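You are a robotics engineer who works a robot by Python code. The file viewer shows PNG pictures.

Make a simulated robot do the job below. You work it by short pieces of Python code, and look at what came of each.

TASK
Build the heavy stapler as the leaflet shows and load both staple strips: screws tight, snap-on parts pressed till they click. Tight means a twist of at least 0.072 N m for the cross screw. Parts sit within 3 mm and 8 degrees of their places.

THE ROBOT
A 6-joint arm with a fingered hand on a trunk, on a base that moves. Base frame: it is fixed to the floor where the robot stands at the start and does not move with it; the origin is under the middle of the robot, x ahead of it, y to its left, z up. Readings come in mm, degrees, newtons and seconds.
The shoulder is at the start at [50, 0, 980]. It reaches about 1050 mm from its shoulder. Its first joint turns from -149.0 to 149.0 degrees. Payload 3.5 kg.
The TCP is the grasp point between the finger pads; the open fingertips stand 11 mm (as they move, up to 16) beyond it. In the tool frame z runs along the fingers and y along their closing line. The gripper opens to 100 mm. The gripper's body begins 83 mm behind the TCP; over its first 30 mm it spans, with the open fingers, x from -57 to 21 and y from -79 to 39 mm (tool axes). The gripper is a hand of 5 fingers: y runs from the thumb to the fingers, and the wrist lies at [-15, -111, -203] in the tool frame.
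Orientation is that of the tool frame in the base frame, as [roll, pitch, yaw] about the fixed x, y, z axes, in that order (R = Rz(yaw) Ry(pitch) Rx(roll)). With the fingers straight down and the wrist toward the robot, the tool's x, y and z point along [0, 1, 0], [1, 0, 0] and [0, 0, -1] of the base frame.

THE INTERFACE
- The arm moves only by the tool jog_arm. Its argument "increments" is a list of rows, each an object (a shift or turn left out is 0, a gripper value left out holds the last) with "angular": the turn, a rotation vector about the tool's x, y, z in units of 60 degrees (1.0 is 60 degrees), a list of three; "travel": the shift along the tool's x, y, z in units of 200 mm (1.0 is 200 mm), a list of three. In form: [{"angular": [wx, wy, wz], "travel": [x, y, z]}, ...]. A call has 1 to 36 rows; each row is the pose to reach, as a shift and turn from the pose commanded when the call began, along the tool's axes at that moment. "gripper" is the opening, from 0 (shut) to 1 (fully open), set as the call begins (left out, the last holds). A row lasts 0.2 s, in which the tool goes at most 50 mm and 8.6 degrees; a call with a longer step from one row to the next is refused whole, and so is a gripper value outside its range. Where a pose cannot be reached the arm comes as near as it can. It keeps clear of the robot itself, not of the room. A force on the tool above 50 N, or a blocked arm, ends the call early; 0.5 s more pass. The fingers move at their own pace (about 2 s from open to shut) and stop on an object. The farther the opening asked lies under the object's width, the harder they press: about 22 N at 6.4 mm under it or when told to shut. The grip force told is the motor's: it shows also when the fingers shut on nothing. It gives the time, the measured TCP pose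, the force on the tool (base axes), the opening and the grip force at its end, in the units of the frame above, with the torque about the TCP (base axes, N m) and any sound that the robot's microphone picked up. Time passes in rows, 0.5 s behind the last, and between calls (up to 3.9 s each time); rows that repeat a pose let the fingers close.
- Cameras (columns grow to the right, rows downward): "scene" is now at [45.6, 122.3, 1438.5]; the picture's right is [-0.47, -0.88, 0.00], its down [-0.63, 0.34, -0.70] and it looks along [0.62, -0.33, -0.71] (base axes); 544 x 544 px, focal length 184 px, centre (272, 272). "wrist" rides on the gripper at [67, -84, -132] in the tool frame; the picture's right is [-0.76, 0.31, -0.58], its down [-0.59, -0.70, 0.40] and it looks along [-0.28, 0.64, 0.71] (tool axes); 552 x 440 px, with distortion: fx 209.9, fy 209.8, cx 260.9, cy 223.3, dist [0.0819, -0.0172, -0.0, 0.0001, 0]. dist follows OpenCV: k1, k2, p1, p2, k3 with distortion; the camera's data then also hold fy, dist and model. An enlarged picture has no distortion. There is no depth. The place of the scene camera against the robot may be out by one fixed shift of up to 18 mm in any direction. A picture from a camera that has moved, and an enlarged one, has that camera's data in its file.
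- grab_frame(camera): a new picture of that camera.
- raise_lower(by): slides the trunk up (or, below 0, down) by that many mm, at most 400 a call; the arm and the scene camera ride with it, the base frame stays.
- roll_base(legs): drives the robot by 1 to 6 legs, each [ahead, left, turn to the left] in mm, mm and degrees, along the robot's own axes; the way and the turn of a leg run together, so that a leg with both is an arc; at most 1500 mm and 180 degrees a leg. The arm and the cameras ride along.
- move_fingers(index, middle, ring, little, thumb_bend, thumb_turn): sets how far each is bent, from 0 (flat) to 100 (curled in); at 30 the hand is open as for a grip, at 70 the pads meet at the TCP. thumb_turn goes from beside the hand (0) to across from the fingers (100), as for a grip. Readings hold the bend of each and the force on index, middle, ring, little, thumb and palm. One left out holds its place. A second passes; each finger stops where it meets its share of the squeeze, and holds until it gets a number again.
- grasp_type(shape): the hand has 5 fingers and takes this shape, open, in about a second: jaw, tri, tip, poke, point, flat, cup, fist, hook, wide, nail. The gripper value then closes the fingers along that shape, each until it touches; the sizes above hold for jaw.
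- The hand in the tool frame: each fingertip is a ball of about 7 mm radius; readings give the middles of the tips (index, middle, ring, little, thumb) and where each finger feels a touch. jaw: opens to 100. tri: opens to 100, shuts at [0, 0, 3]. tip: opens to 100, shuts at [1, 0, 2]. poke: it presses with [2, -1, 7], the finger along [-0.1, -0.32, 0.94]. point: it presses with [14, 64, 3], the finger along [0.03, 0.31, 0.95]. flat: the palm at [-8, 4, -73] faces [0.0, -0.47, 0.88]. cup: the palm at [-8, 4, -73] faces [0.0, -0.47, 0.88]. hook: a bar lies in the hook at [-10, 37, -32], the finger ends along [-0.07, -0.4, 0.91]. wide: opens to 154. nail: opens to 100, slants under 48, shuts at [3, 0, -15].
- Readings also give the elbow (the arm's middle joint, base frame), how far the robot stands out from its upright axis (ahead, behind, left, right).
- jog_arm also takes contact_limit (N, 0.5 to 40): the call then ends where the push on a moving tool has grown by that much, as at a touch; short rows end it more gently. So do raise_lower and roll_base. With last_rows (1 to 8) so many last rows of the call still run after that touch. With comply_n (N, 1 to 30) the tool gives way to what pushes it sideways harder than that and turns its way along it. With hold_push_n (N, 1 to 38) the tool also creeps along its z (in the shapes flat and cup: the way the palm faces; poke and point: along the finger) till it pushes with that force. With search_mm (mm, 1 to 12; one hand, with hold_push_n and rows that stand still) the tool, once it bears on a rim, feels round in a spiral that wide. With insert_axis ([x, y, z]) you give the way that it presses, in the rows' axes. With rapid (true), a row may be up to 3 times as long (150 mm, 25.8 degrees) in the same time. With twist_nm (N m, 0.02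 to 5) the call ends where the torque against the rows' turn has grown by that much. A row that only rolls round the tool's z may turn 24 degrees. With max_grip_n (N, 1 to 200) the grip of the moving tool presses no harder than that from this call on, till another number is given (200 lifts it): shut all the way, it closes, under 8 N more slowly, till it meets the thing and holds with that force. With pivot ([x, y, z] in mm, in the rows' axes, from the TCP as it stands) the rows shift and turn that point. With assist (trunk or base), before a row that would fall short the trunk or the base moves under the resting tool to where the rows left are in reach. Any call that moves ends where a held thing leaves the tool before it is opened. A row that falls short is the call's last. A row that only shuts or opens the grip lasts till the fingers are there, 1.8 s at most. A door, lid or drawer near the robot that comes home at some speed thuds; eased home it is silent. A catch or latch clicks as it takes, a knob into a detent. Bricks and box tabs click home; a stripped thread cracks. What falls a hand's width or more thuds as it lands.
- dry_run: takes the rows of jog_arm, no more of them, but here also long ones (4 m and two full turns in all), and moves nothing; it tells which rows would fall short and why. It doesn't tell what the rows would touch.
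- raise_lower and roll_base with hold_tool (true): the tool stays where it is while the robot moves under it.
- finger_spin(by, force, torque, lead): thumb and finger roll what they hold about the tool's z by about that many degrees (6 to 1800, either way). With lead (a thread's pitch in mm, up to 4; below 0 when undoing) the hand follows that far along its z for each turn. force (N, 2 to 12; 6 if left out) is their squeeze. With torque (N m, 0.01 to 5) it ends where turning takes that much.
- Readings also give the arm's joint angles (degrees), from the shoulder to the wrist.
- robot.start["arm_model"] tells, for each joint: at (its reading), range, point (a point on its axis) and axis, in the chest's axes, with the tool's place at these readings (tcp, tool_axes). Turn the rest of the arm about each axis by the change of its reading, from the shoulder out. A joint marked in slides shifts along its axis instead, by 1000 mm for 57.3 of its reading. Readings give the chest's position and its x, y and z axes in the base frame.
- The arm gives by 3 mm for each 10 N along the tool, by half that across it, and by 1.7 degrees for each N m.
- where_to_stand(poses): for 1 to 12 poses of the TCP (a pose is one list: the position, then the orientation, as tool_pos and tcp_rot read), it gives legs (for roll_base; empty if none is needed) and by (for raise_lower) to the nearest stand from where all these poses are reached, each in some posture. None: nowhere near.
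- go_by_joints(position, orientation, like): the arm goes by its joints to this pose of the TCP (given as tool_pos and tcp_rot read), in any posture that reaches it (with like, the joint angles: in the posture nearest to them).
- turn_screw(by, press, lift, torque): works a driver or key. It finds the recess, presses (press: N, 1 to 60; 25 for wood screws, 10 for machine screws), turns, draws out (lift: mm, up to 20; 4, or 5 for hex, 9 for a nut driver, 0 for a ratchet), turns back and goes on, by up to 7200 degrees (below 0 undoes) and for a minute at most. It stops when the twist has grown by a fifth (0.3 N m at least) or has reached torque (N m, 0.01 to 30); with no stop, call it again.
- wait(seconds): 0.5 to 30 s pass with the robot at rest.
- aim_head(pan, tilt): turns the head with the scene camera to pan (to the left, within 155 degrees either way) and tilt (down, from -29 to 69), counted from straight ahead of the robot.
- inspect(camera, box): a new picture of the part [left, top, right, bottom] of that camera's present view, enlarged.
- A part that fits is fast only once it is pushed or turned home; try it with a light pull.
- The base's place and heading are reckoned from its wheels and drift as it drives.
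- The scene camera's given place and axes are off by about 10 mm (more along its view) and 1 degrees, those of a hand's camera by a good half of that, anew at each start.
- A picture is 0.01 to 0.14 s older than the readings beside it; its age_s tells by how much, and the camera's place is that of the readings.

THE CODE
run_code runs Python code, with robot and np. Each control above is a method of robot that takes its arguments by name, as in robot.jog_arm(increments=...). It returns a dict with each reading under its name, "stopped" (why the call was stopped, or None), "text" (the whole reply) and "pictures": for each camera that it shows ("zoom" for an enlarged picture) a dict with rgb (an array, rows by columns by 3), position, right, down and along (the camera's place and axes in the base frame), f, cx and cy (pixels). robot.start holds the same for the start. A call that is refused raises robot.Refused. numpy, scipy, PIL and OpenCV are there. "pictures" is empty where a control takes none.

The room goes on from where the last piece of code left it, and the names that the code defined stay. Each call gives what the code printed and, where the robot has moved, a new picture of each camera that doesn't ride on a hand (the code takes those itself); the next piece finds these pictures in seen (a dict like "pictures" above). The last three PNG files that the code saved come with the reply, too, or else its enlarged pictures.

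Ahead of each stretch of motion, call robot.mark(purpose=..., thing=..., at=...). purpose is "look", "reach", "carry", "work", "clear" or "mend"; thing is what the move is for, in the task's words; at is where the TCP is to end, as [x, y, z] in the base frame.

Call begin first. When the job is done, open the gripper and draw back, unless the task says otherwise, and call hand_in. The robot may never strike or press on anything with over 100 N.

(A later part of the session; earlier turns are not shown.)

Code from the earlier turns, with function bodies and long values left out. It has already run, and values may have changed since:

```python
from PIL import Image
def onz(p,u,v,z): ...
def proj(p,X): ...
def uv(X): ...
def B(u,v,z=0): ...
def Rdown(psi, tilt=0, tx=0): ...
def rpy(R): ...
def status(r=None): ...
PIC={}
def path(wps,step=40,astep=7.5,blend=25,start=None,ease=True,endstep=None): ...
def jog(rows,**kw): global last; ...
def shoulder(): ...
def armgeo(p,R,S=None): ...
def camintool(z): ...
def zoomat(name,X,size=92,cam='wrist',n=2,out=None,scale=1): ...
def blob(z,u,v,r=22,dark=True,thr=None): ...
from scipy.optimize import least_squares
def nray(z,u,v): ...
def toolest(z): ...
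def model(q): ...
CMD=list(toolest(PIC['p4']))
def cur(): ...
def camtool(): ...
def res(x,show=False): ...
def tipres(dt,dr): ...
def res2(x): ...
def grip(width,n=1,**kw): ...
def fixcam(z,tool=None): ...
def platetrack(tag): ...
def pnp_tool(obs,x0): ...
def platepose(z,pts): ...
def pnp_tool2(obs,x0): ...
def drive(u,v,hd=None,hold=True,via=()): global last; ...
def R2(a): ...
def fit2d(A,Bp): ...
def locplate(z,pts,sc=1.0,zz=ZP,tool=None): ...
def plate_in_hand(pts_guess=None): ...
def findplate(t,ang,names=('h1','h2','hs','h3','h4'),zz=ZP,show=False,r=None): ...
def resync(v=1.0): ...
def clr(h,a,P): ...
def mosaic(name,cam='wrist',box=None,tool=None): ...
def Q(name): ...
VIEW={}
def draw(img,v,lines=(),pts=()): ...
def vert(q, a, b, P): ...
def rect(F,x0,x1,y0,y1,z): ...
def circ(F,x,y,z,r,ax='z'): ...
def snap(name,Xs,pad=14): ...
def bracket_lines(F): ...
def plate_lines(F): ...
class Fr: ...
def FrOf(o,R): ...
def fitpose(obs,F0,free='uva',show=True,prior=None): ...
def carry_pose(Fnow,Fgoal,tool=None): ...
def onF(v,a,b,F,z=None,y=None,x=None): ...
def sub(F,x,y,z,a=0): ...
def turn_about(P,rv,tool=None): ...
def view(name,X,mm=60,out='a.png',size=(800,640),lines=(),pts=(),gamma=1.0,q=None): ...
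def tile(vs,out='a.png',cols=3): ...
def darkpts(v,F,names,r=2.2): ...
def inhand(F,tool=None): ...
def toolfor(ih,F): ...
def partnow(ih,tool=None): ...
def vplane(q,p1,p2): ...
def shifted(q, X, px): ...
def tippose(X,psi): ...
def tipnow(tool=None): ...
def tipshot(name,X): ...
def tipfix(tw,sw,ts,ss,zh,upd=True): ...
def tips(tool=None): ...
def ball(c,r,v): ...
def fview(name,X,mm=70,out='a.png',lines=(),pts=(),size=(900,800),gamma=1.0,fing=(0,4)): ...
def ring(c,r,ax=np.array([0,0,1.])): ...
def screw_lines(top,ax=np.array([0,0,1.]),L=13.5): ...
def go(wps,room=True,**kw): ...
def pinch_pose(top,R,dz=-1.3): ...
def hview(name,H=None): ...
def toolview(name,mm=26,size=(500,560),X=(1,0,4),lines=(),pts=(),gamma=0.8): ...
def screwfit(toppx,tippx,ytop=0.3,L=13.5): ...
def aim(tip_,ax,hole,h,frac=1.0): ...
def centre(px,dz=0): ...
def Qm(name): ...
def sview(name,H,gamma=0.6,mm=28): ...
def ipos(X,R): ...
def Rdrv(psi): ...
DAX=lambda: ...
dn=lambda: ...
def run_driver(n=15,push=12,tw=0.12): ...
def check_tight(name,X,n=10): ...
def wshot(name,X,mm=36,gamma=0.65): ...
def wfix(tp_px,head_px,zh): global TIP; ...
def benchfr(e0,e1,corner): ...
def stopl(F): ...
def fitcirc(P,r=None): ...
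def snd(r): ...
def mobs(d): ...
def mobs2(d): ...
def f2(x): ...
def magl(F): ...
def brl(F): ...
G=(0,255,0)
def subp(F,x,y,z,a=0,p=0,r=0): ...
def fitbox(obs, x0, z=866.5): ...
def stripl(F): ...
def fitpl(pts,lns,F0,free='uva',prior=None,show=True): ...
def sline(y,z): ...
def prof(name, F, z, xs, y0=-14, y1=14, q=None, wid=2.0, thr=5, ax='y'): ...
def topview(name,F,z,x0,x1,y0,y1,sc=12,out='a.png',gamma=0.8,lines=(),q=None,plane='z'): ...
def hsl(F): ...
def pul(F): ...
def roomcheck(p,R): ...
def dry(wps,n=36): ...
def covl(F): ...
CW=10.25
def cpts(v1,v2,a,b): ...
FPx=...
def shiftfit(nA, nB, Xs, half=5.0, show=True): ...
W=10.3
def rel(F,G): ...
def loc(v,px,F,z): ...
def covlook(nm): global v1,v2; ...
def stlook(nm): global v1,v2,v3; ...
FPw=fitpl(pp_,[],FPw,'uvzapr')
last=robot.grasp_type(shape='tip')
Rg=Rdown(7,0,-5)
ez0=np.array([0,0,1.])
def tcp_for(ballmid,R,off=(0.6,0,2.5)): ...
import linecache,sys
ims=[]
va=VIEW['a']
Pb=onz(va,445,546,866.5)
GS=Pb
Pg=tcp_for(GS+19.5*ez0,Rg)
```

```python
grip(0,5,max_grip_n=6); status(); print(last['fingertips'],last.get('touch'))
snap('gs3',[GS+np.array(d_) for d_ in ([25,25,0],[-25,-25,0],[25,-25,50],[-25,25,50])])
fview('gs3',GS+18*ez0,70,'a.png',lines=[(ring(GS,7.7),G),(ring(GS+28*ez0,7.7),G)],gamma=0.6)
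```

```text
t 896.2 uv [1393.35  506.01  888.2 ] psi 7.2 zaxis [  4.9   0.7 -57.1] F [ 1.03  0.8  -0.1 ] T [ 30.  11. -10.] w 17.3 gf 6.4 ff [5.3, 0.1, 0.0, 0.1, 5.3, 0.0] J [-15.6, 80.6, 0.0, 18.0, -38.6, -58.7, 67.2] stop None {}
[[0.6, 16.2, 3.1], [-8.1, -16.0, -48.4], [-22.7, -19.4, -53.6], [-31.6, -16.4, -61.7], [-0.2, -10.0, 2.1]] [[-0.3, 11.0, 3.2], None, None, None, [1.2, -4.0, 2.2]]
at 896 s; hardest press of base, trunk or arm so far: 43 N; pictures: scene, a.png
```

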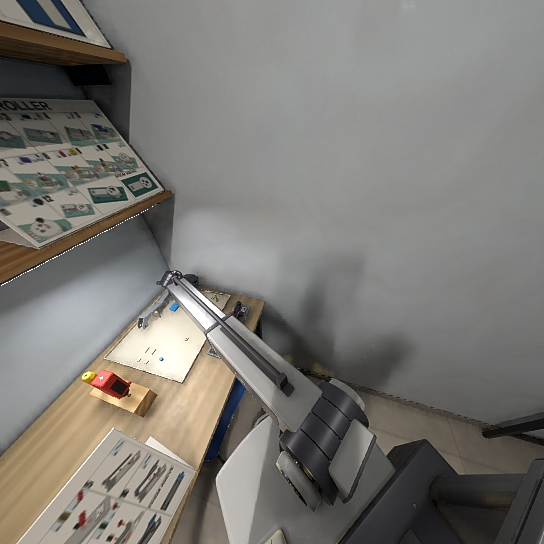

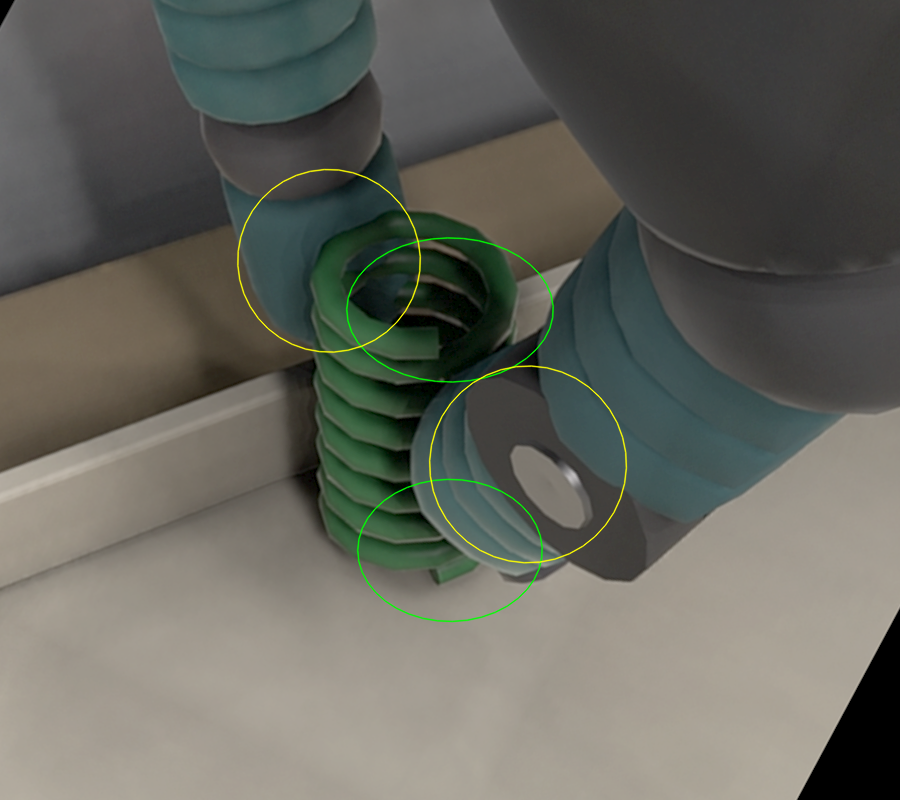

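```python
va=VIEW['a']; tl=PIC['gs3']['tool']
Cg=tl[0]+tl[1]@np.array([0.45,3.5,2.7]); print('grip centre',uv(Cg))
Pt=onz(va,415,283,894.3); Pb=onz(va,412,512,866.8); print(uv(Pt),uv(Pb))
FG=Fr(*uv(Pb),0); IHg=inhand(FG,tl)
sh=B(-0.9,-2.1,0)-B(0,0,0)
PEG=FPw(198.3,0.5,43.5)+sh; print(uv(PEG))
Rp=Rdown(88,0,-5)
bot=IHg[0]; Ph=PEG+24*ez0-Rp@bot
print(uv(Ph),armgeo(Ph,Rp),armgeo(Ph-24*ez0,Rp))
wps=[(CMD[0]+40*ez0,Rg),(B(1350,440,975),Rdown(25,0,-5)),(Ph+B(6,35,8)-B(0,0,0),Rp),(Ph,Rp)]
print(dry(wps))
robot.mark(purpose='carry',thing='green spring',at=(Ph-24*ez0).tolist())
go(wps,room=False,step=32,blend=20)
print(last['fingertips'],last.get('touch'))
mosaic('gs4')
FPn=Fr(FPw.u-0.9,FPw.v-2.1,FPw.z,FPw.a,FPw.p,FPw.r)
Fn=partnow(IHg)
fview('gs4',PEG+22*ez0,90,'a.png',lines=[(ring(PEG,4.7),G),(ring(Fn(0,0,0),7.7),G),(ring(Fn(0,0,27.5),7.7),G)],gamma=0.6)
view('gs4',FPn(140,0,30),340,'b.png',size=(1400,900),gamma=0.7)
```

```text
grip centre [1396.08  507.26  885.96]
[1395.92  507.61  894.3 ] [1396.96  507.7   866.8 ]
[1273.06  185.13  921.63]
[1273.67  180.46  967.18] {'W': array([1284.18,   51.74, 1159.73]), 'L': 483, 'elev': -6, 'bend': 63} {'W': array([1284.18,   51.74, 1135.73]), 'L': 486, 'elev': -9, 'bend': 61}
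every row is in reach
fingertips at the last pose, as now bent (base frame): [[1125.0, -624.0, 966.0], [1109.0, -658.0, 1014.0], [1117.0, -671.0, 1020.0], [1126.0, -675.0, 1028.0], [1109.0, -645.0, 965.0]]
t 899.9 uv [1270.43  182.28  968.4 ] psi 87.9 zaxis [  0.2   4.8 -57.1] F [ 0.69  0.41 -0.8 ] T [  8.   6. -20.] w 17.3 gf 6.1 ff [5.4, 0.0, 0.0, 0.0, 5.3, 0.0] J [12.0, 84.1, 0.0, 0.2, 38.0, -63.0, -66.6] stop None {}
   cmd [1271.65  182.4   968.28] meas-cmd [-2.28  2.2   1.24] [-0.18  0.05 -0.04]
[[0.6, 16.2, 3.1], [-7.4, -15.7, -48.6], [-22.6, -20.5, -54.9], [-31.8, -17.0, -62.6], [-0.2, -10.0, 2.1]] [[0.2, 11.0, 3.0], None, None, None, [1.7, -3.4, 2.9]]
at 900 s; hardest press of base, trunk or arm so far: 43 N; pictures: scene, a.png, b.png
```

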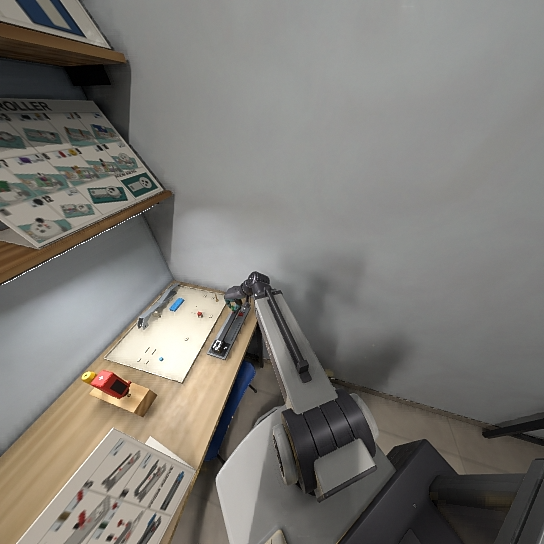

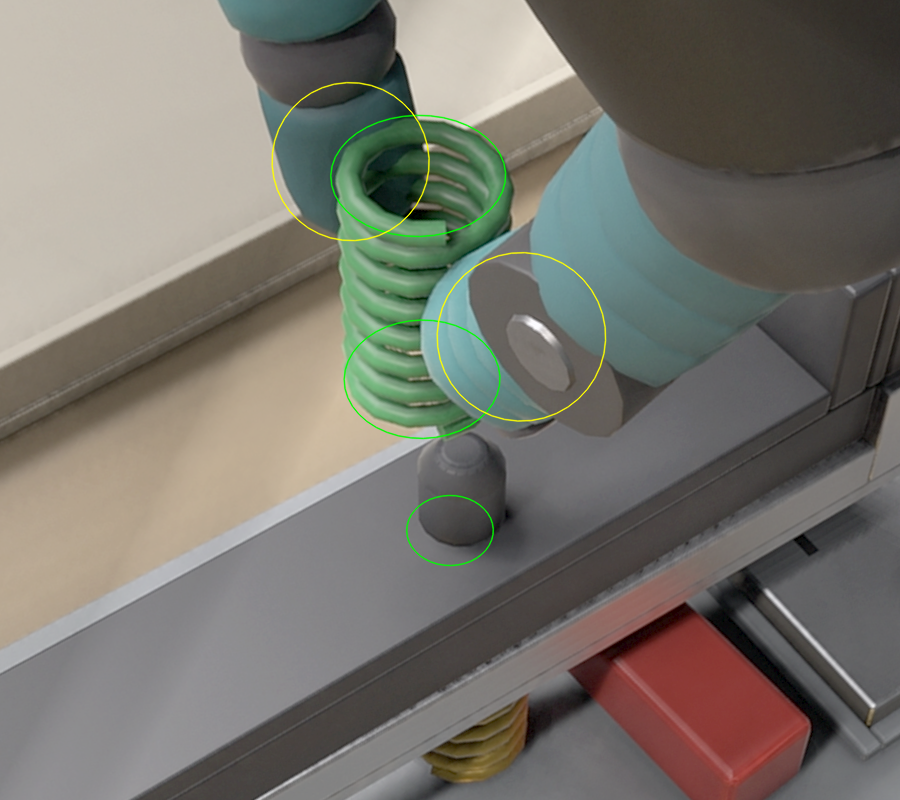

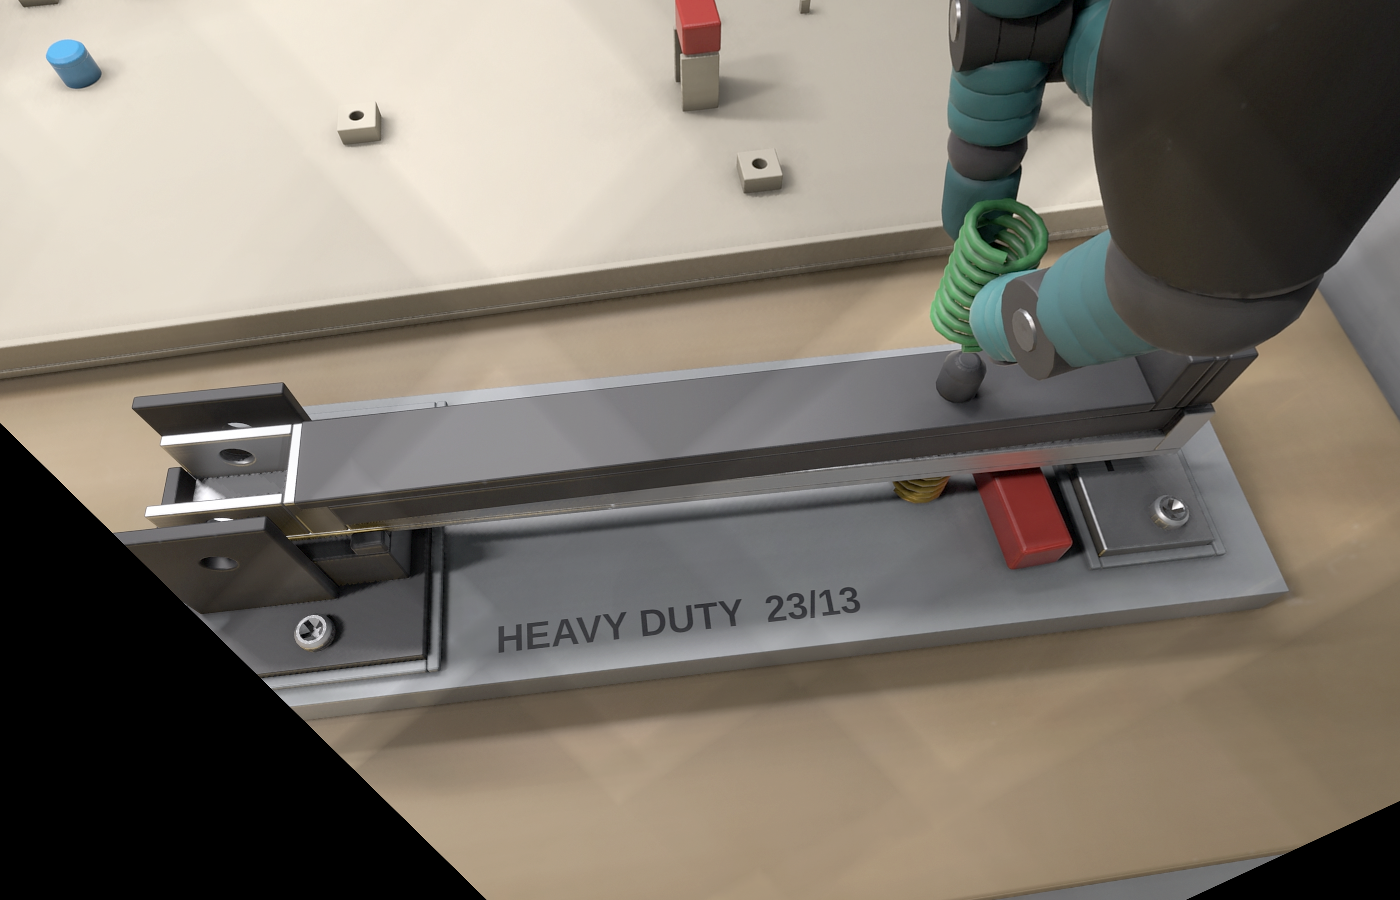

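```python
vA=VIEW['a']
v2=view('gs4',FPn(36,0,28),75,'b.png',size=(1200,1100),gamma=0.55)
v1=view('gs4',FPn(255,-15,15),95,'c.png',size=(1200,1100),gamma=0.6)
```

```text
at 900 s; hardest press of base, trunk or arm so far: 43 N; pictures: b.png, c.png
```

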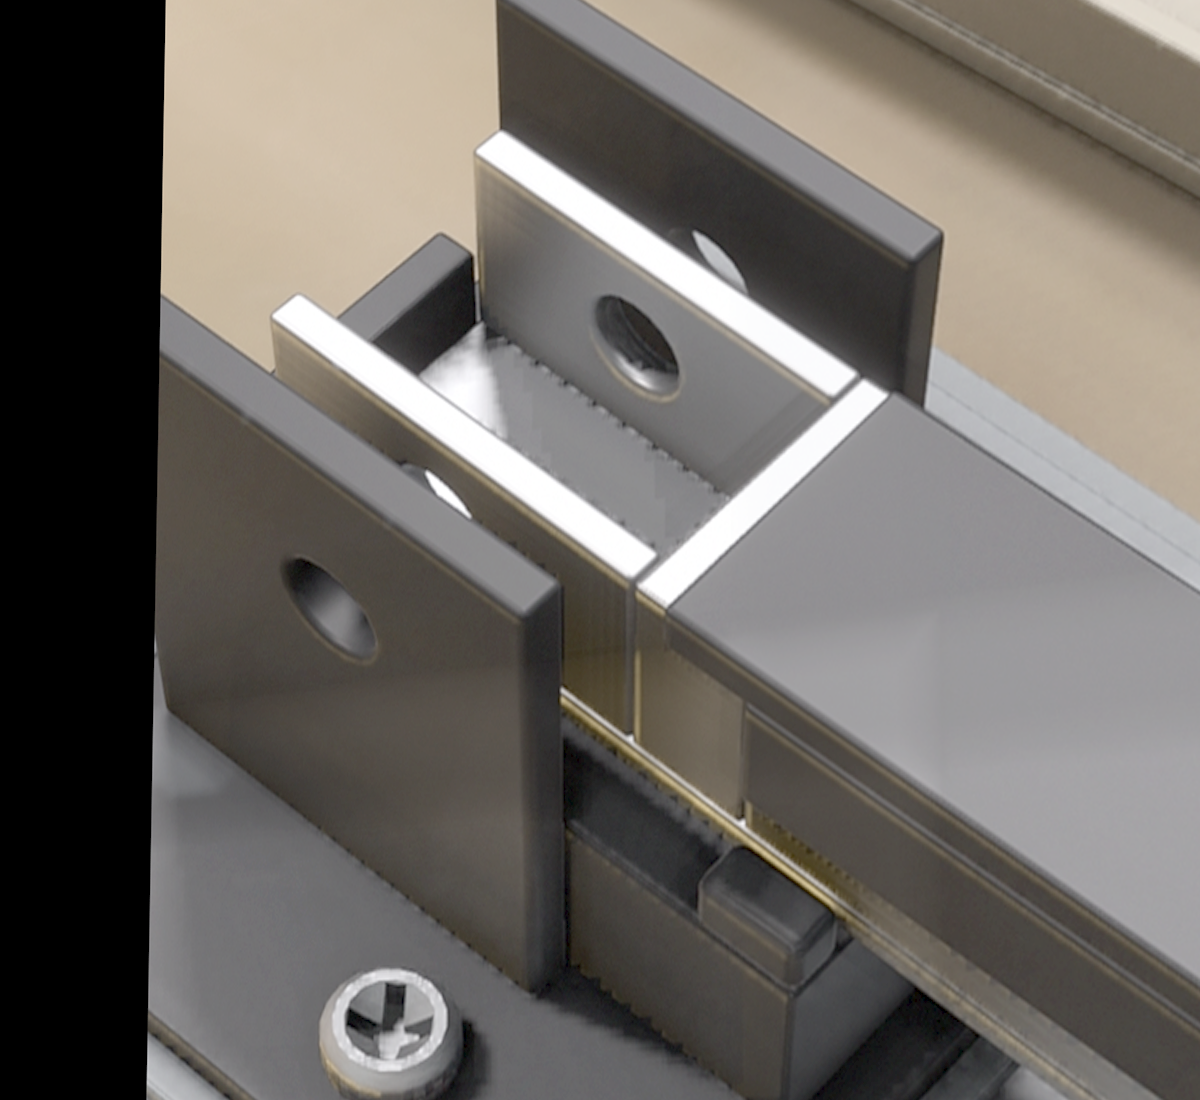

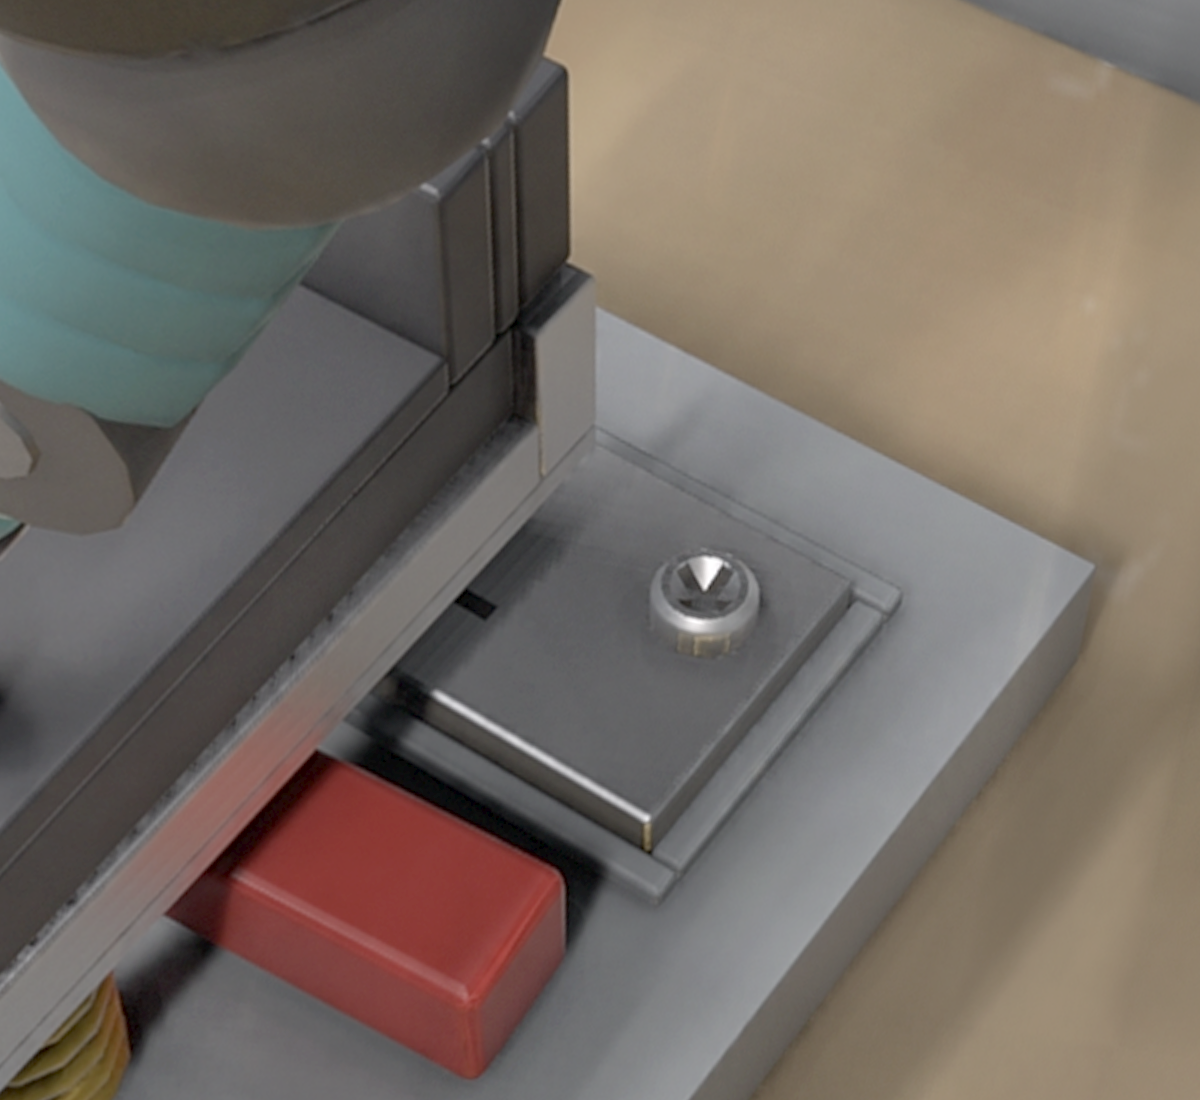

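```python
vF=view('gs4',FPn(140,0,30),340,None,size=(1400,900))
pp_=[(v1,(288.4,-43.6,0),(1096,569)),(v2,(45.6,-18.6,46.3),(523,618)),(v2,(45.6,-15.7,46.3),(562,583)),(v2,(45.6,18.6,46.3),(944,236)),(v2,(45.6,15.7,46.3),(910,266)),
     (v2,(29.5,-18.6,32.3),(331,609)),(v2,(45.6,-18.6,4),(531,995)),(v2,(11.9,-18.6,4),(168,709))]
ln=[(v1,(0,-43.6,0),(288,-43.6,0),(690,1100)),(v1,(288.4,-43,0),(288.4,43,0),(598,308)),(vF,(0,-43.6,0),(288,-43.6,0),(300,706)),(vF,(0,43.6,0),(288,43.6,0),(500,394)),(vF,(0,43.6,0),(288,43.6,0),(900,350))]
FP3=fitpl(pp_,ln,FPn,'uvzapr')
mp=[(v2,(0,-W,19.2),(271,316)),(v2,(0,W,19.2),(502,130)),(v2,(29.5,-W,19.7),(635,583)),(v2,(29.5,W,19.7),(861,376)),(v2,(13.6,7.85,12),(638,347)),(v2,(38.4,-W,2.4),(742,820)),
    (v1,(243.2,-W,19.7),(595,279)),(v1,(235.5,-W,19.7),(533,337)),(v1,(235.5,-W,2.4),(543,481))]
FM3=fitpl(mp,[],subp(FP3,16,0,20.5),'uvzap')
for P in [(0,0,0),(13.6,0,12),(45,0,0),(184,0,0),(243,0,0)]: print(P,FP3.inv(FM3(*P)).round(2))
cp=[(v2,(0,-CW,13),(668,609)),(v2,(0,CW,13),(893,389)),(v1,(194.8,-CW,13),(444,362)),(v1,(194.8,-CW,28.9),(433,196)),(v1,(210.3,-CW,28.9),(568,69)),(v1,(210.3,-CW,9.55),(570,259)),(v1,(202.2,-CW,0),(514,415))]
FC4=fitpl(cp,[],subp(FM3,33,-2,9.7,a=1.2),'uvzap')
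for P in [(0,0,0),(105,0,0),(149.7,0,13),(202,0,0)]: print(P,FM3.inv(FC4(*P)).round(2),FP3.inv(FC4(*P)).round(2))
print('peg',uv(FC4(149.7,0,13)),uv(onz(vA,463,510,FC4(149.7,0,13)[2])),uv(onz(vA,461,452,FC4(149.7,0,23.7)[2])))
print('mag hole',onF(v2,638,347,FP3,y=8.3), 'near hole',onF(v2,331,609,FP3,y=-18.6))
print('spring',uv(Fn(0,0,0)),uv(onz(vA,425,178,Fn(0,0,27.5)[2])),uv(onz(vA,423,375,Fn(0,0,0.3)[2])))
```

```text
Fr(1074.62,195.70,875.12,-3.02,p=-0.54,r=-1.18) res [0.35 0.34 0.21 0.52 0.31 0.25 0.24 0.17] [-0.01 -0.33 -0.05 -0.84  0.32]
Fr(1091.83,194.90,898.92,-3.38,p=-0.24,r=-1.18) res [0.03 0.3  0.36 0.23 0.33 0.62 0.48 0.05 0.55] []
(0, 0, 0) [17.45 -0.38 23.64]
(13.6, 0, 12) [31.12 -0.47 35.57]
(45, 0, 0) [62.45 -0.67 23.4 ]
(184, 0, 0) [201.45  -1.54  22.66]
(243, 0, 0) [260.44  -1.91  22.35]
Fr(1125.33,190.53,909.90,-1.85,p=0.41,r=-1.19) res [0.2  0.17 0.33 0.29 0.25 0.16 0.15] []
(0, 0, 0) [33.74 -2.6  10.78] [51.24 -3.2  34.24]
(105, 0, 0) [138.7    0.24   9.65] [156.2   -1.02  32.56]
(149.7, 0, 13) [183.52   1.45  22.17] [201.09  -0.09  44.84]
(202, 0, 0) [235.66   2.86   8.61] [253.17   0.99  31.  ]
peg [1275.05  185.97  921.83] [1275.74  186.32  921.83] [1275.29  186.17  932.53]
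mag hole [30.49  8.3  33.75] near hole [ 29.53 -18.6   31.9 ]
spring [1271.03  187.01  946.72] [1271.22  186.34  974.22] [1271.16  187.04  947.02]
at 900 s; hardest press of base, trunk or arm so far: 43 N; pictures: none, as the robot has not moved
```

```python
w2=view('cv16',FPx(45,12,20),100,None,size=(1100,1000)); w3=view('cv16',FPx(32,2,33),50,None,size=(1100,800)); w1=view('cv16',FPx(245,8,5),110,None,size=(1100,1000))
def hingefit(show=True):
    def frames(x):
        Fa_=Fr(FPw.u+x[0],FPw.v+x[1],FPw.z+x[2],FPw.a+x[3],FPw.p+x[4],FPw.r+x[5]); Fb_=Fr(FP3.u+x[6],FP3.v+x[7],FP3.z+x[8],FP3.a+x[9],FP3.p+x[10],FP3.r+x[11]); return Fa_,Fb_
    def f(x):
        A,Bf=frames(x); xc,zc,xm,zm,dy,top,mx,mz,bx,bz=x[12:22]
        O=[(w2,A,(45.6,18.6,top),(603,261)),(w2,A,(45.6,15.7,top),(570,254)),(w2,A,(11.9,18.6,top),(736,60)),(w2,A,(45.6,-18.6,top),(205,167)),(w2,A,(45.6,18.6,4),(596,625)),(w2,A,(11.9,18.6,4),(717,413)),
           (w3,A,(xc,18.6,zc),(879,419)),(w3,A,(xm,dy-7.85,zm),(357,283)),(w3,A,(mx,dy+10.3,mz),(835,86)),(w3,A,(bx,dy+10.3,bz),(580,447)),
           (w1,A,(288.4,43.6,0),(22,693)),(w1,A,(288.4,-43.6,0),(335,11)),
           (v1,Bf,(288.4,-43.6,0),(1096,569)),(v2,Bf,(45.6,-18.6,top),(523,618)),(v2,Bf,(45.6,-15.7,top),(562,583)),(v2,Bf,(45.6,18.6,top),(944,236)),(v2,Bf,(45.6,15.7,top),(910,266)),
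           (v2,Bf,(45.6,-18.6,4),(531,995)),(v2,Bf,(11.9,-18.6,4),(168,709)),(v2,Bf,(xc,-18.6,zc),(331,609)),(v2,Bf,(xm,dy+7.85,zm),(638,347)),
           (v2,Bf,(mx,dy+10.3,mz),(502,130)),(v2,Bf,(mx,dy-10.3,mz),(271,316)),(v2,Bf,(bx,dy+10.3,bz),(859,374)),(v2,Bf,(bx,dy-10.3,bz),(633,581))]
        r=[]
        for v_,F_,P,px in O:
            X=F_(*P); r+=list((proj(v_,X)[0]-px)*np.linalg.norm(X-v_['position'])/v_['f'])
        return np.r_[r,0.1*x[[2,5,8,11]]]
    o=least_squares(f,np.r_[np.zeros(12),29.5,32.3,29.5,32.3,0,46.3,16,40,45.5,40])
    print(dict(zip('xc zc xm zm dy top mx mz bx bz'.split(),o.x[12:].round(2)))); print(np.linalg.norm(o.fun[:-4].reshape(-1,2),axis=1).round(2)); print(frames(o.x))
    return o
o=hingefit()
```

```text
{'xc': np.float64(29.61), 'zc': np.float64(32.4), 'xm': np.float64(30.02), 'zm': np.float64(32.8), 'dy': np.float64(0.95), 'top': np.float64(46.49), 'mx': np.float64(16.2), 'mz': np.float64(40.44), 'bx': np.float64(45.65), 'bz': np.float64(40.25)}
[0.23 0.13 0.22 0.1  0.24 0.15 0.18 0.18 0.21 0.19 0.3  0.32 0.04 0.14
 0.23 0.15 0.18 0.13 0.14 0.17 0.2  0.15 0.12 0.12 0.03]
(Fr(1075.89,194.28,877.99,-2.38,p=0.01,r=0.15), Fr(1074.93,195.52,876.63,-2.93,p=-0.14,r=-0.35))
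at 900 s; hardest press of base, trunk or arm so far: 43 N; pictures: none, as the robot has not moved
```

```python
FP=Fr(1074.93,195.52,876.63,-2.93,-0.14,-0.35)
PEG=B(1275.9,186.8,920.7); SP=B(1271.15,186.9,946.8)
p0,R0=PIC['gs4']['tool']; print(uv(p0),uv(CMD[0]))
P1=CMD[0]+(PEG+13.5*ez0-SP)
go([(P1,CMD[1].copy())],room=False,step=5,upd=False,hold=1)
snap('gs5',[PEG+np.array(d_) for d_ in ([30,30,0],[-30,-30,0],[30,-30,50],[-30,30,50])])
Fn=partnow(IHg)
vA=fview('gs5',PEG+16*ez0,70,'a.png',lines=[(ring(PEG,4.7),G),(ring(Fn(0,0,0),7.7),G),(ring(Fn(0,0,27.5),7.7),G)],gamma=0.6)
```

```text
[1271.65  182.4   968.28] [1271.65  182.4   968.28]
t 901.3 uv [1276.74  181.49  955.1 ] psi 87.8 zaxis [  0.1   4.7 -57.1] F [0.52 0.15 0.1 ] T [ 4. 28. 10.] w 17.3 gf 5.8 ff [5.3, 0.0, 0.1, 0.0, 5.3, 0.0] J [12.4, 82.7, 0.0, 0.5, 38.5, -62.2, -67.9] stop None {}
   cmd [1276.4   182.3   955.68] meas-cmd [ 0.76 -1.37 -0.32] [-0.08  0.04 -0.07]
at 901 s; hardest press of base, trunk or arm so far: 43 N; pictures: scene, a.png
```

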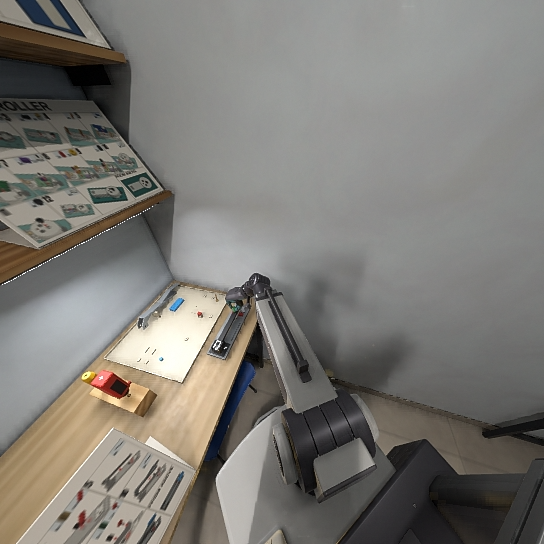

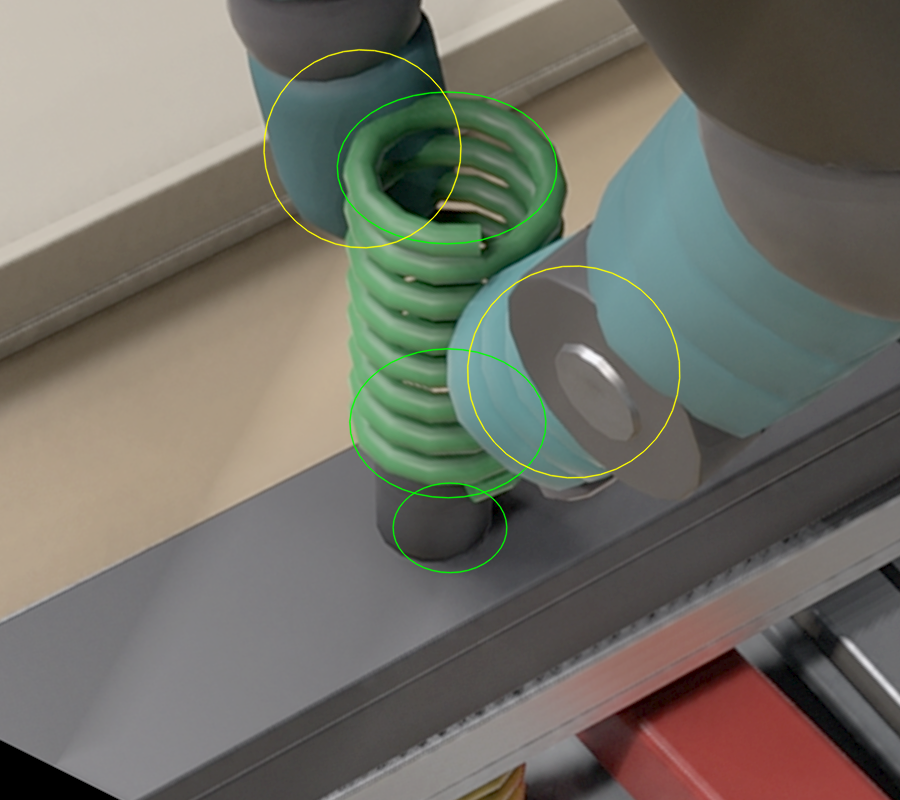

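```python
pg=onz(vA,434,515,920.7); sp=onz(vA,450,419,Fn(0,0,0.3)[2]); print(uv(pg),uv(sp))
d=pg-sp; d[2]=0
R0=CMD[1].copy(); P1=CMD[0]+d-0.5*ez0; P2=P1-(Fn(0,0,0)[2]-0.5-920.7+1.0)*ez0
robot.mark(purpose='carry',thing='green spring',at=P2.tolist())
go([(P1,R0),(P2,R0)],room=False,step=2.5,blend=1,upd=False,contact_limit=3,hold=1)
snap('gs6',[PEG+np.array(d_) for d_ in ([30,30,0],[-30,-30,0],[30,-30,50],[-30,30,50])])
Fn=partnow(IHg); print(Fn, last['fingertips'])
vA=fview('gs6',PEG+14*ez0,70,'a.png',lines=[(ring(pg,7.7),(255,0,0)),(ring(Fn(0,0,0),7.7),G),(ring(Fn(0,0,27.5),7.7),G)],gamma=0.6)
```

```text
[1275.57  188.62  920.7 ] [1275.9   186.81  934.42]
t 903.5 uv [1276.16  182.56  943.5 ] psi 87.8 zaxis [  0.1   4.7 -57.1] F [-0.53 -0.79  1.6 ] T [ 22.   4. -10.] w 17.4 gf 5.9 ff [5.6, 0.1, 0.0, 0.0, 5.8, 0.1] J [12.2, 81.4, 0.0, 0.7, 38.9, -61.1, -68.7] stop stopped in row 9: the force on the tool changed by as much as was asked; the commanded pose now lies on the row's line, as far along as the tool got {}
   cmd [1276.72  183.06  943.54] meas-cmd [0. 0. 0.] [0. 0. 0.]
Fr(1276.10,187.64,921.98,80.74,p=0.26,r=-0.02) [[0.6, 16.2, 3.1], [-7.4, -15.7, -48.6], [-22.6, -20.5, -54.9], [-31.8, -17.0, -62.6], [-0.5, -9.2, 1.4]]
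at 904 s; hardest press of base, trunk or arm so far: 43 N; pictures: scene, a.png
```

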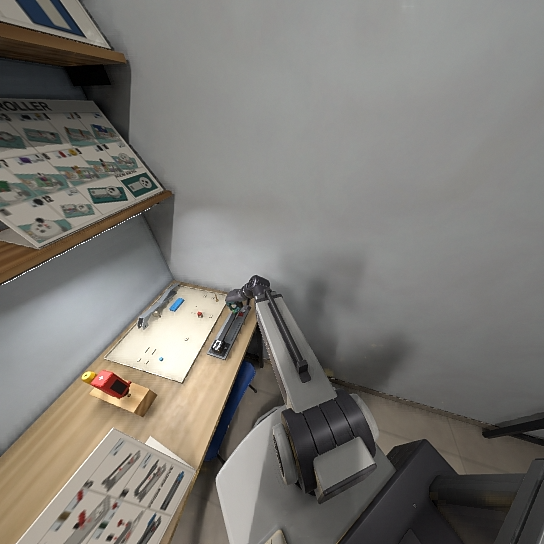

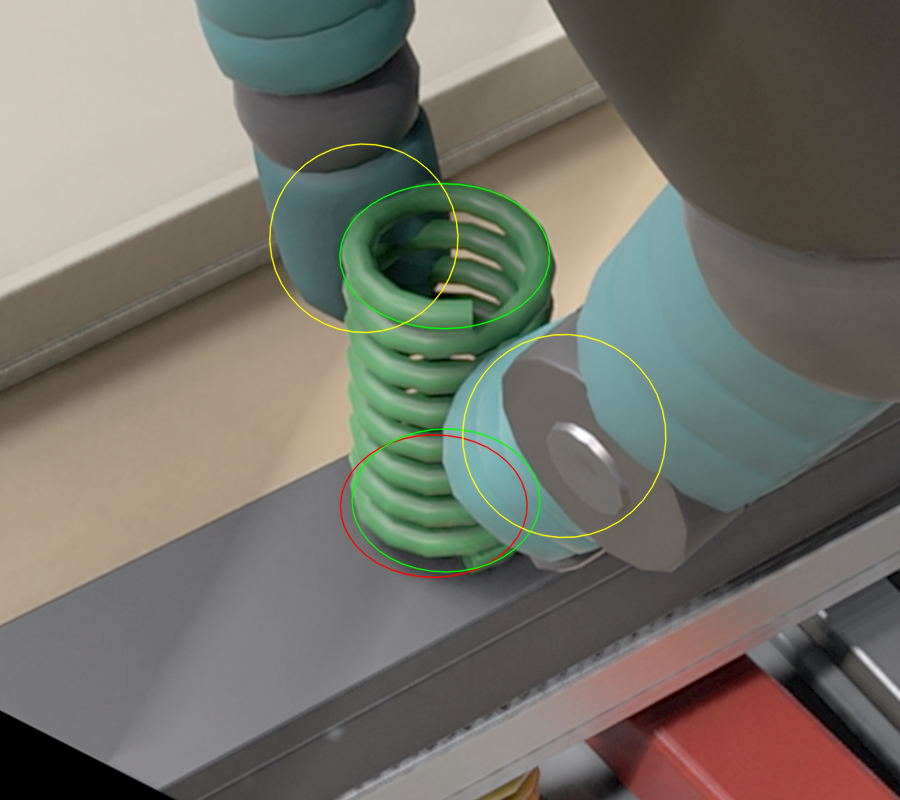

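```python
vb=view('gs4',B(1239,364,888),70,'a.png',size=(800,800),gamma=0.9)
vc=view('gs4',B(1004,416,872),50,'b.png',size=(700,700),gamma=0.9)
vp9=view('pu9',B(1240,366,888),70,None,size=(800,700))
for z in (901,903,905): print(z,[uv(onz(vp9,*px,z)) for px in [(336,194),(471,165),(559,244),(421,274)]])
print('holder foot',[uv(onz(vp9,*px,866.5)) for px in [(324,530),(414,629),(553,595)]])
P=onz(vp9,414,629,866.5); print('holder top',vert(vp9,412,400,P))
```

```text
901 [array([1236.77,  372.35,  901.  ]), array([1249.96,  372.8 ,  901.  ]), array([1250.11,  355.69,  901.  ]), array([1237.14,  355.44,  901.  ])]
903 [array([1235.14,  368.57,  903.  ]), array([1248.15,  369.01,  903.  ]), array([1248.3 ,  352.14,  903.  ]), array([1235.51,  351.9 ,  903.  ])]
905 [array([1233.51,  364.79,  905.  ]), array([1246.34,  365.23,  905.  ]), array([1246.49,  348.59,  905.  ]), array([1233.88,  348.35,  905.  ])]
holder foot [array([1235.85,  373.66,  866.5 ]), array([1236.35,  354.96,  866.5 ]), array([1249.92,  354.98,  866.5 ])]
holder top (np.float64(889.4083928324058), np.float64(0.20893809400687582))
at 904 s; hardest press of base, trunk or arm so far: 43 N; pictures: a.png, b.png
```

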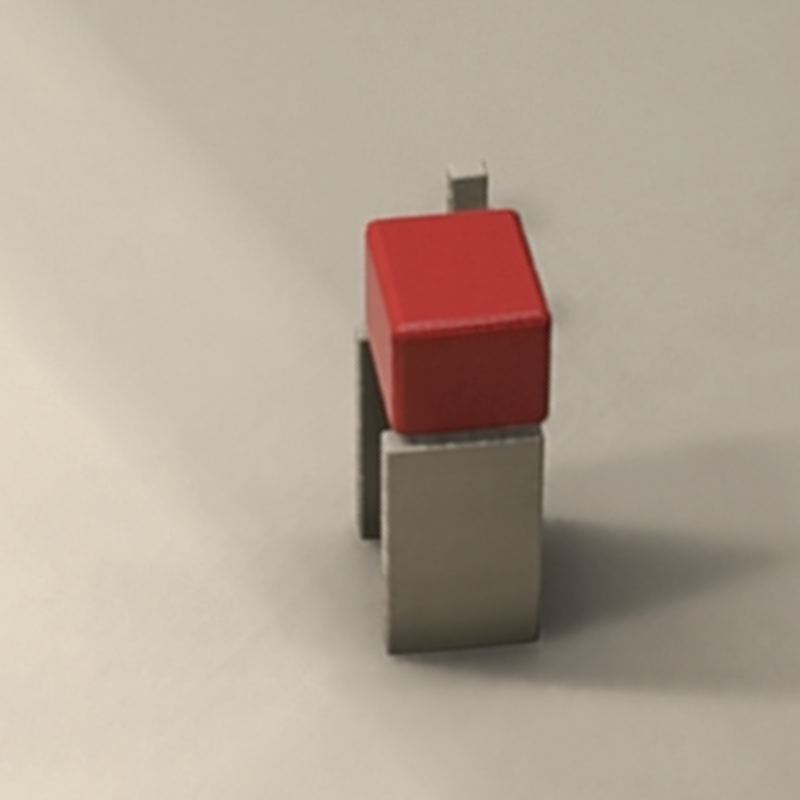

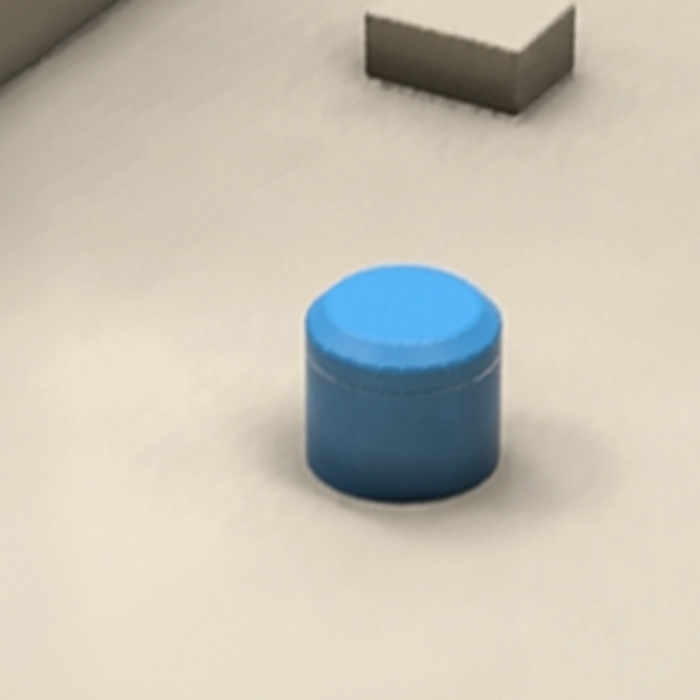

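```python
cs=np.array([onz(vb,*px,901) for px in [(365,221),(519,207),(553,316),(392,333)]]); print([uv(c) for c in cs])
BL=cs.mean(0); print(uv(BL))
Rb=Rdown(90,0,0); Pbk=tcp_for(BL-5*ez0,Rb)
R0=CMD[1].copy(); p0=CMD[0].copy()
robot.mark(purpose='clear',thing='green spring',at=(p0+30*ez0).tolist())
grip(31,3,max_grip_n=200); status(); print(last['fingertips'])
robot.mark(purpose='reach',thing='driver blade',at=Pbk.tolist())
go([(p0+32*ez0,R0),(Pbk+B(5,-30,60)-B(0,0,0),Rb),(Pbk+22*ez0,Rb)],step=30,blend=12)
print(last['fingertips'])
def box_l(F,a,b,z0,z1): return [rect(F,-a,a,-b,b,z0),rect(F,-a,a,-b,b,z1)]
FB=Fr(*uv(BL),0)
snap('bl1',[BL+np.array(d_) for d_ in ([30,30,-35],[-30,-30,-35],[30,-30,35],[-30,30,35])])
vA=fview('bl1',BL,80,'a.png',lines=[(l,G) for l in box_l(FB,6.5,8.5,-11,0)],gamma=0.8)
```

```text
[array([1237.25,  373.06,  901.  ]), array([1250.93,  373.29,  901.  ]), array([1250.93,  356.37,  901.  ]), array([1237.12,  355.88,  901.  ])]
[1244.06  364.65  901.  ]
t 905.3 uv [1275.42  182.86  943.7 ] psi 87.8 zaxis [  0.1   4.7 -57.1] F [-0.11 -0.34 -1.2 ] T [ -6.   8. -20.] w 35.7 gf 0.0 ff [0.0, 0.0, 0.0, 0.0, 0.0, 0.1] J [12.2, 81.3, 0.0, 0.7, 38.9, -61.0, -68.7] stop None {}
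[[0.4, 23.6, 3.6], [-9.5, -11.8, -32.6], [-23.6, -17.1, -41.1], [-33.6, -15.5, -49.5], [0.0, -22.5, 2.5]]
t 907.8 uv [1243.56  364.02  920.1 ] psi 90.0 zaxis [  0.1   0.1 -57.3] F [0.16 0.12 0.3 ] T [-28.   4.  10.] w 35.3 gf 0.0 ff [0.1, 0.0, 0.1, 0.0, 0.1, 0.0] J [-5.6, 81.7, 0.0, 7.0, 28.0, -55.0, -50.6] stop None {}
   cmd [1244.24  364.19  920.12] meas-cmd [-0.56 -0.62 -0.51] [ 0.06 -0.09 -0.07]
[[-0.3, 23.6, 3.3], [-9.2, -12.1, -31.9], [-23.6, -17.1, -41.1], [-33.0, -15.9, -48.8], [0.0, -22.5, 2.5]]
at 908 s; hardest press of base, trunk or arm so far: 43 N; pictures: scene, a.png
```

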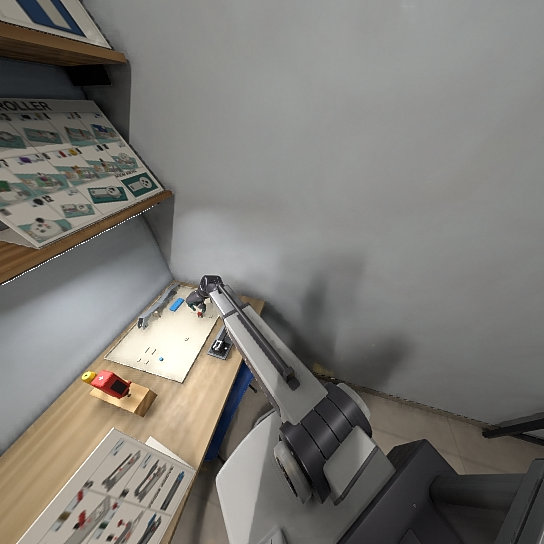

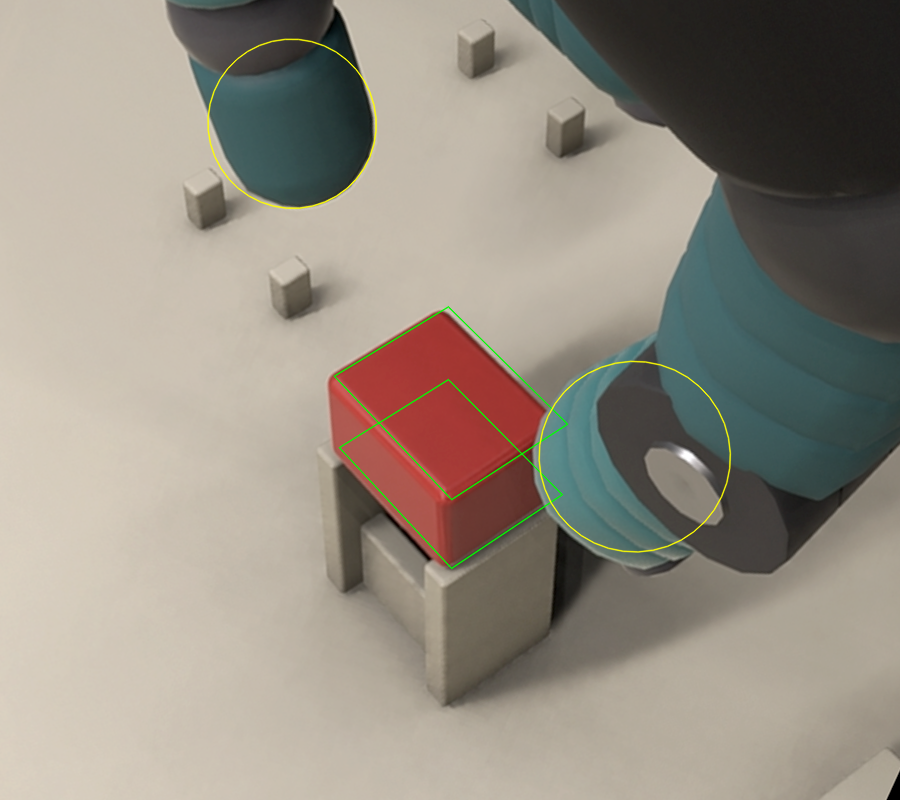

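```python
FB=fitpl([(vA,(-6.6,8.55,0),(327,378)),(vA,(6.6,8.55,0),(443,307)),(vA,(-6.6,-8.55,0),(442,499)),(vA,(-6.6,-8.55,-11),(445,570))],[],FB,'uva')
print('holder foot',uv(onz(vA,445,706,866.5)),uv(onz(vA,550,633,866.5)),uv(onz(vA,327,579,866.5)))
Pbk=tcp_for(FB(0,-0.8,-5.0),Rb,off=(0.3,0,2.7))
go([(Pbk,Rb)],step=7,contact_limit=4)
snap('bl2',[BL+np.array(d_) for d_ in ([30,30,-35],[-30,-30,-35],[30,-30,25],[-30,30,25])])
vA=fview('bl2',BL,80,'a.png',lines=[(l,G) for l in box_l(FB,6.6,8.55,-11,0)],gamma=0.8)
```

```text
Fr(1243.55,364.98,901.00,-0.15,p=0.00,r=0.00) res [0.13 0.06 0.24 0.09] []
holder foot [1236.39  355.68  866.5 ] [1249.83  355.68  866.5 ] [1235.94  374.75  866.5 ]
t 909.2 uv [1244.54  363.9   900.2 ] psi 90.0 zaxis [  0.1   0.1 -57.3] F [ 0.05  0.42 -0.2 ] T [  8.   6. -30.] w 35.3 gf 0.1 ff [0.0, 0.0, 0.0, 0.1, 0.0, 0.0] J [-5.5, 79.7, 0.0, 7.2, 28.8, -53.2, -51.9] stop None {}
   cmd [1244.47  364.06  899.21] meas-cmd [ 1.41 -0.27  1.17] [ 0.15 -0.11 -0.1 ]
at 909 s; hardest press of base, trunk or arm so far: 43 N; pictures: scene, a.png
```

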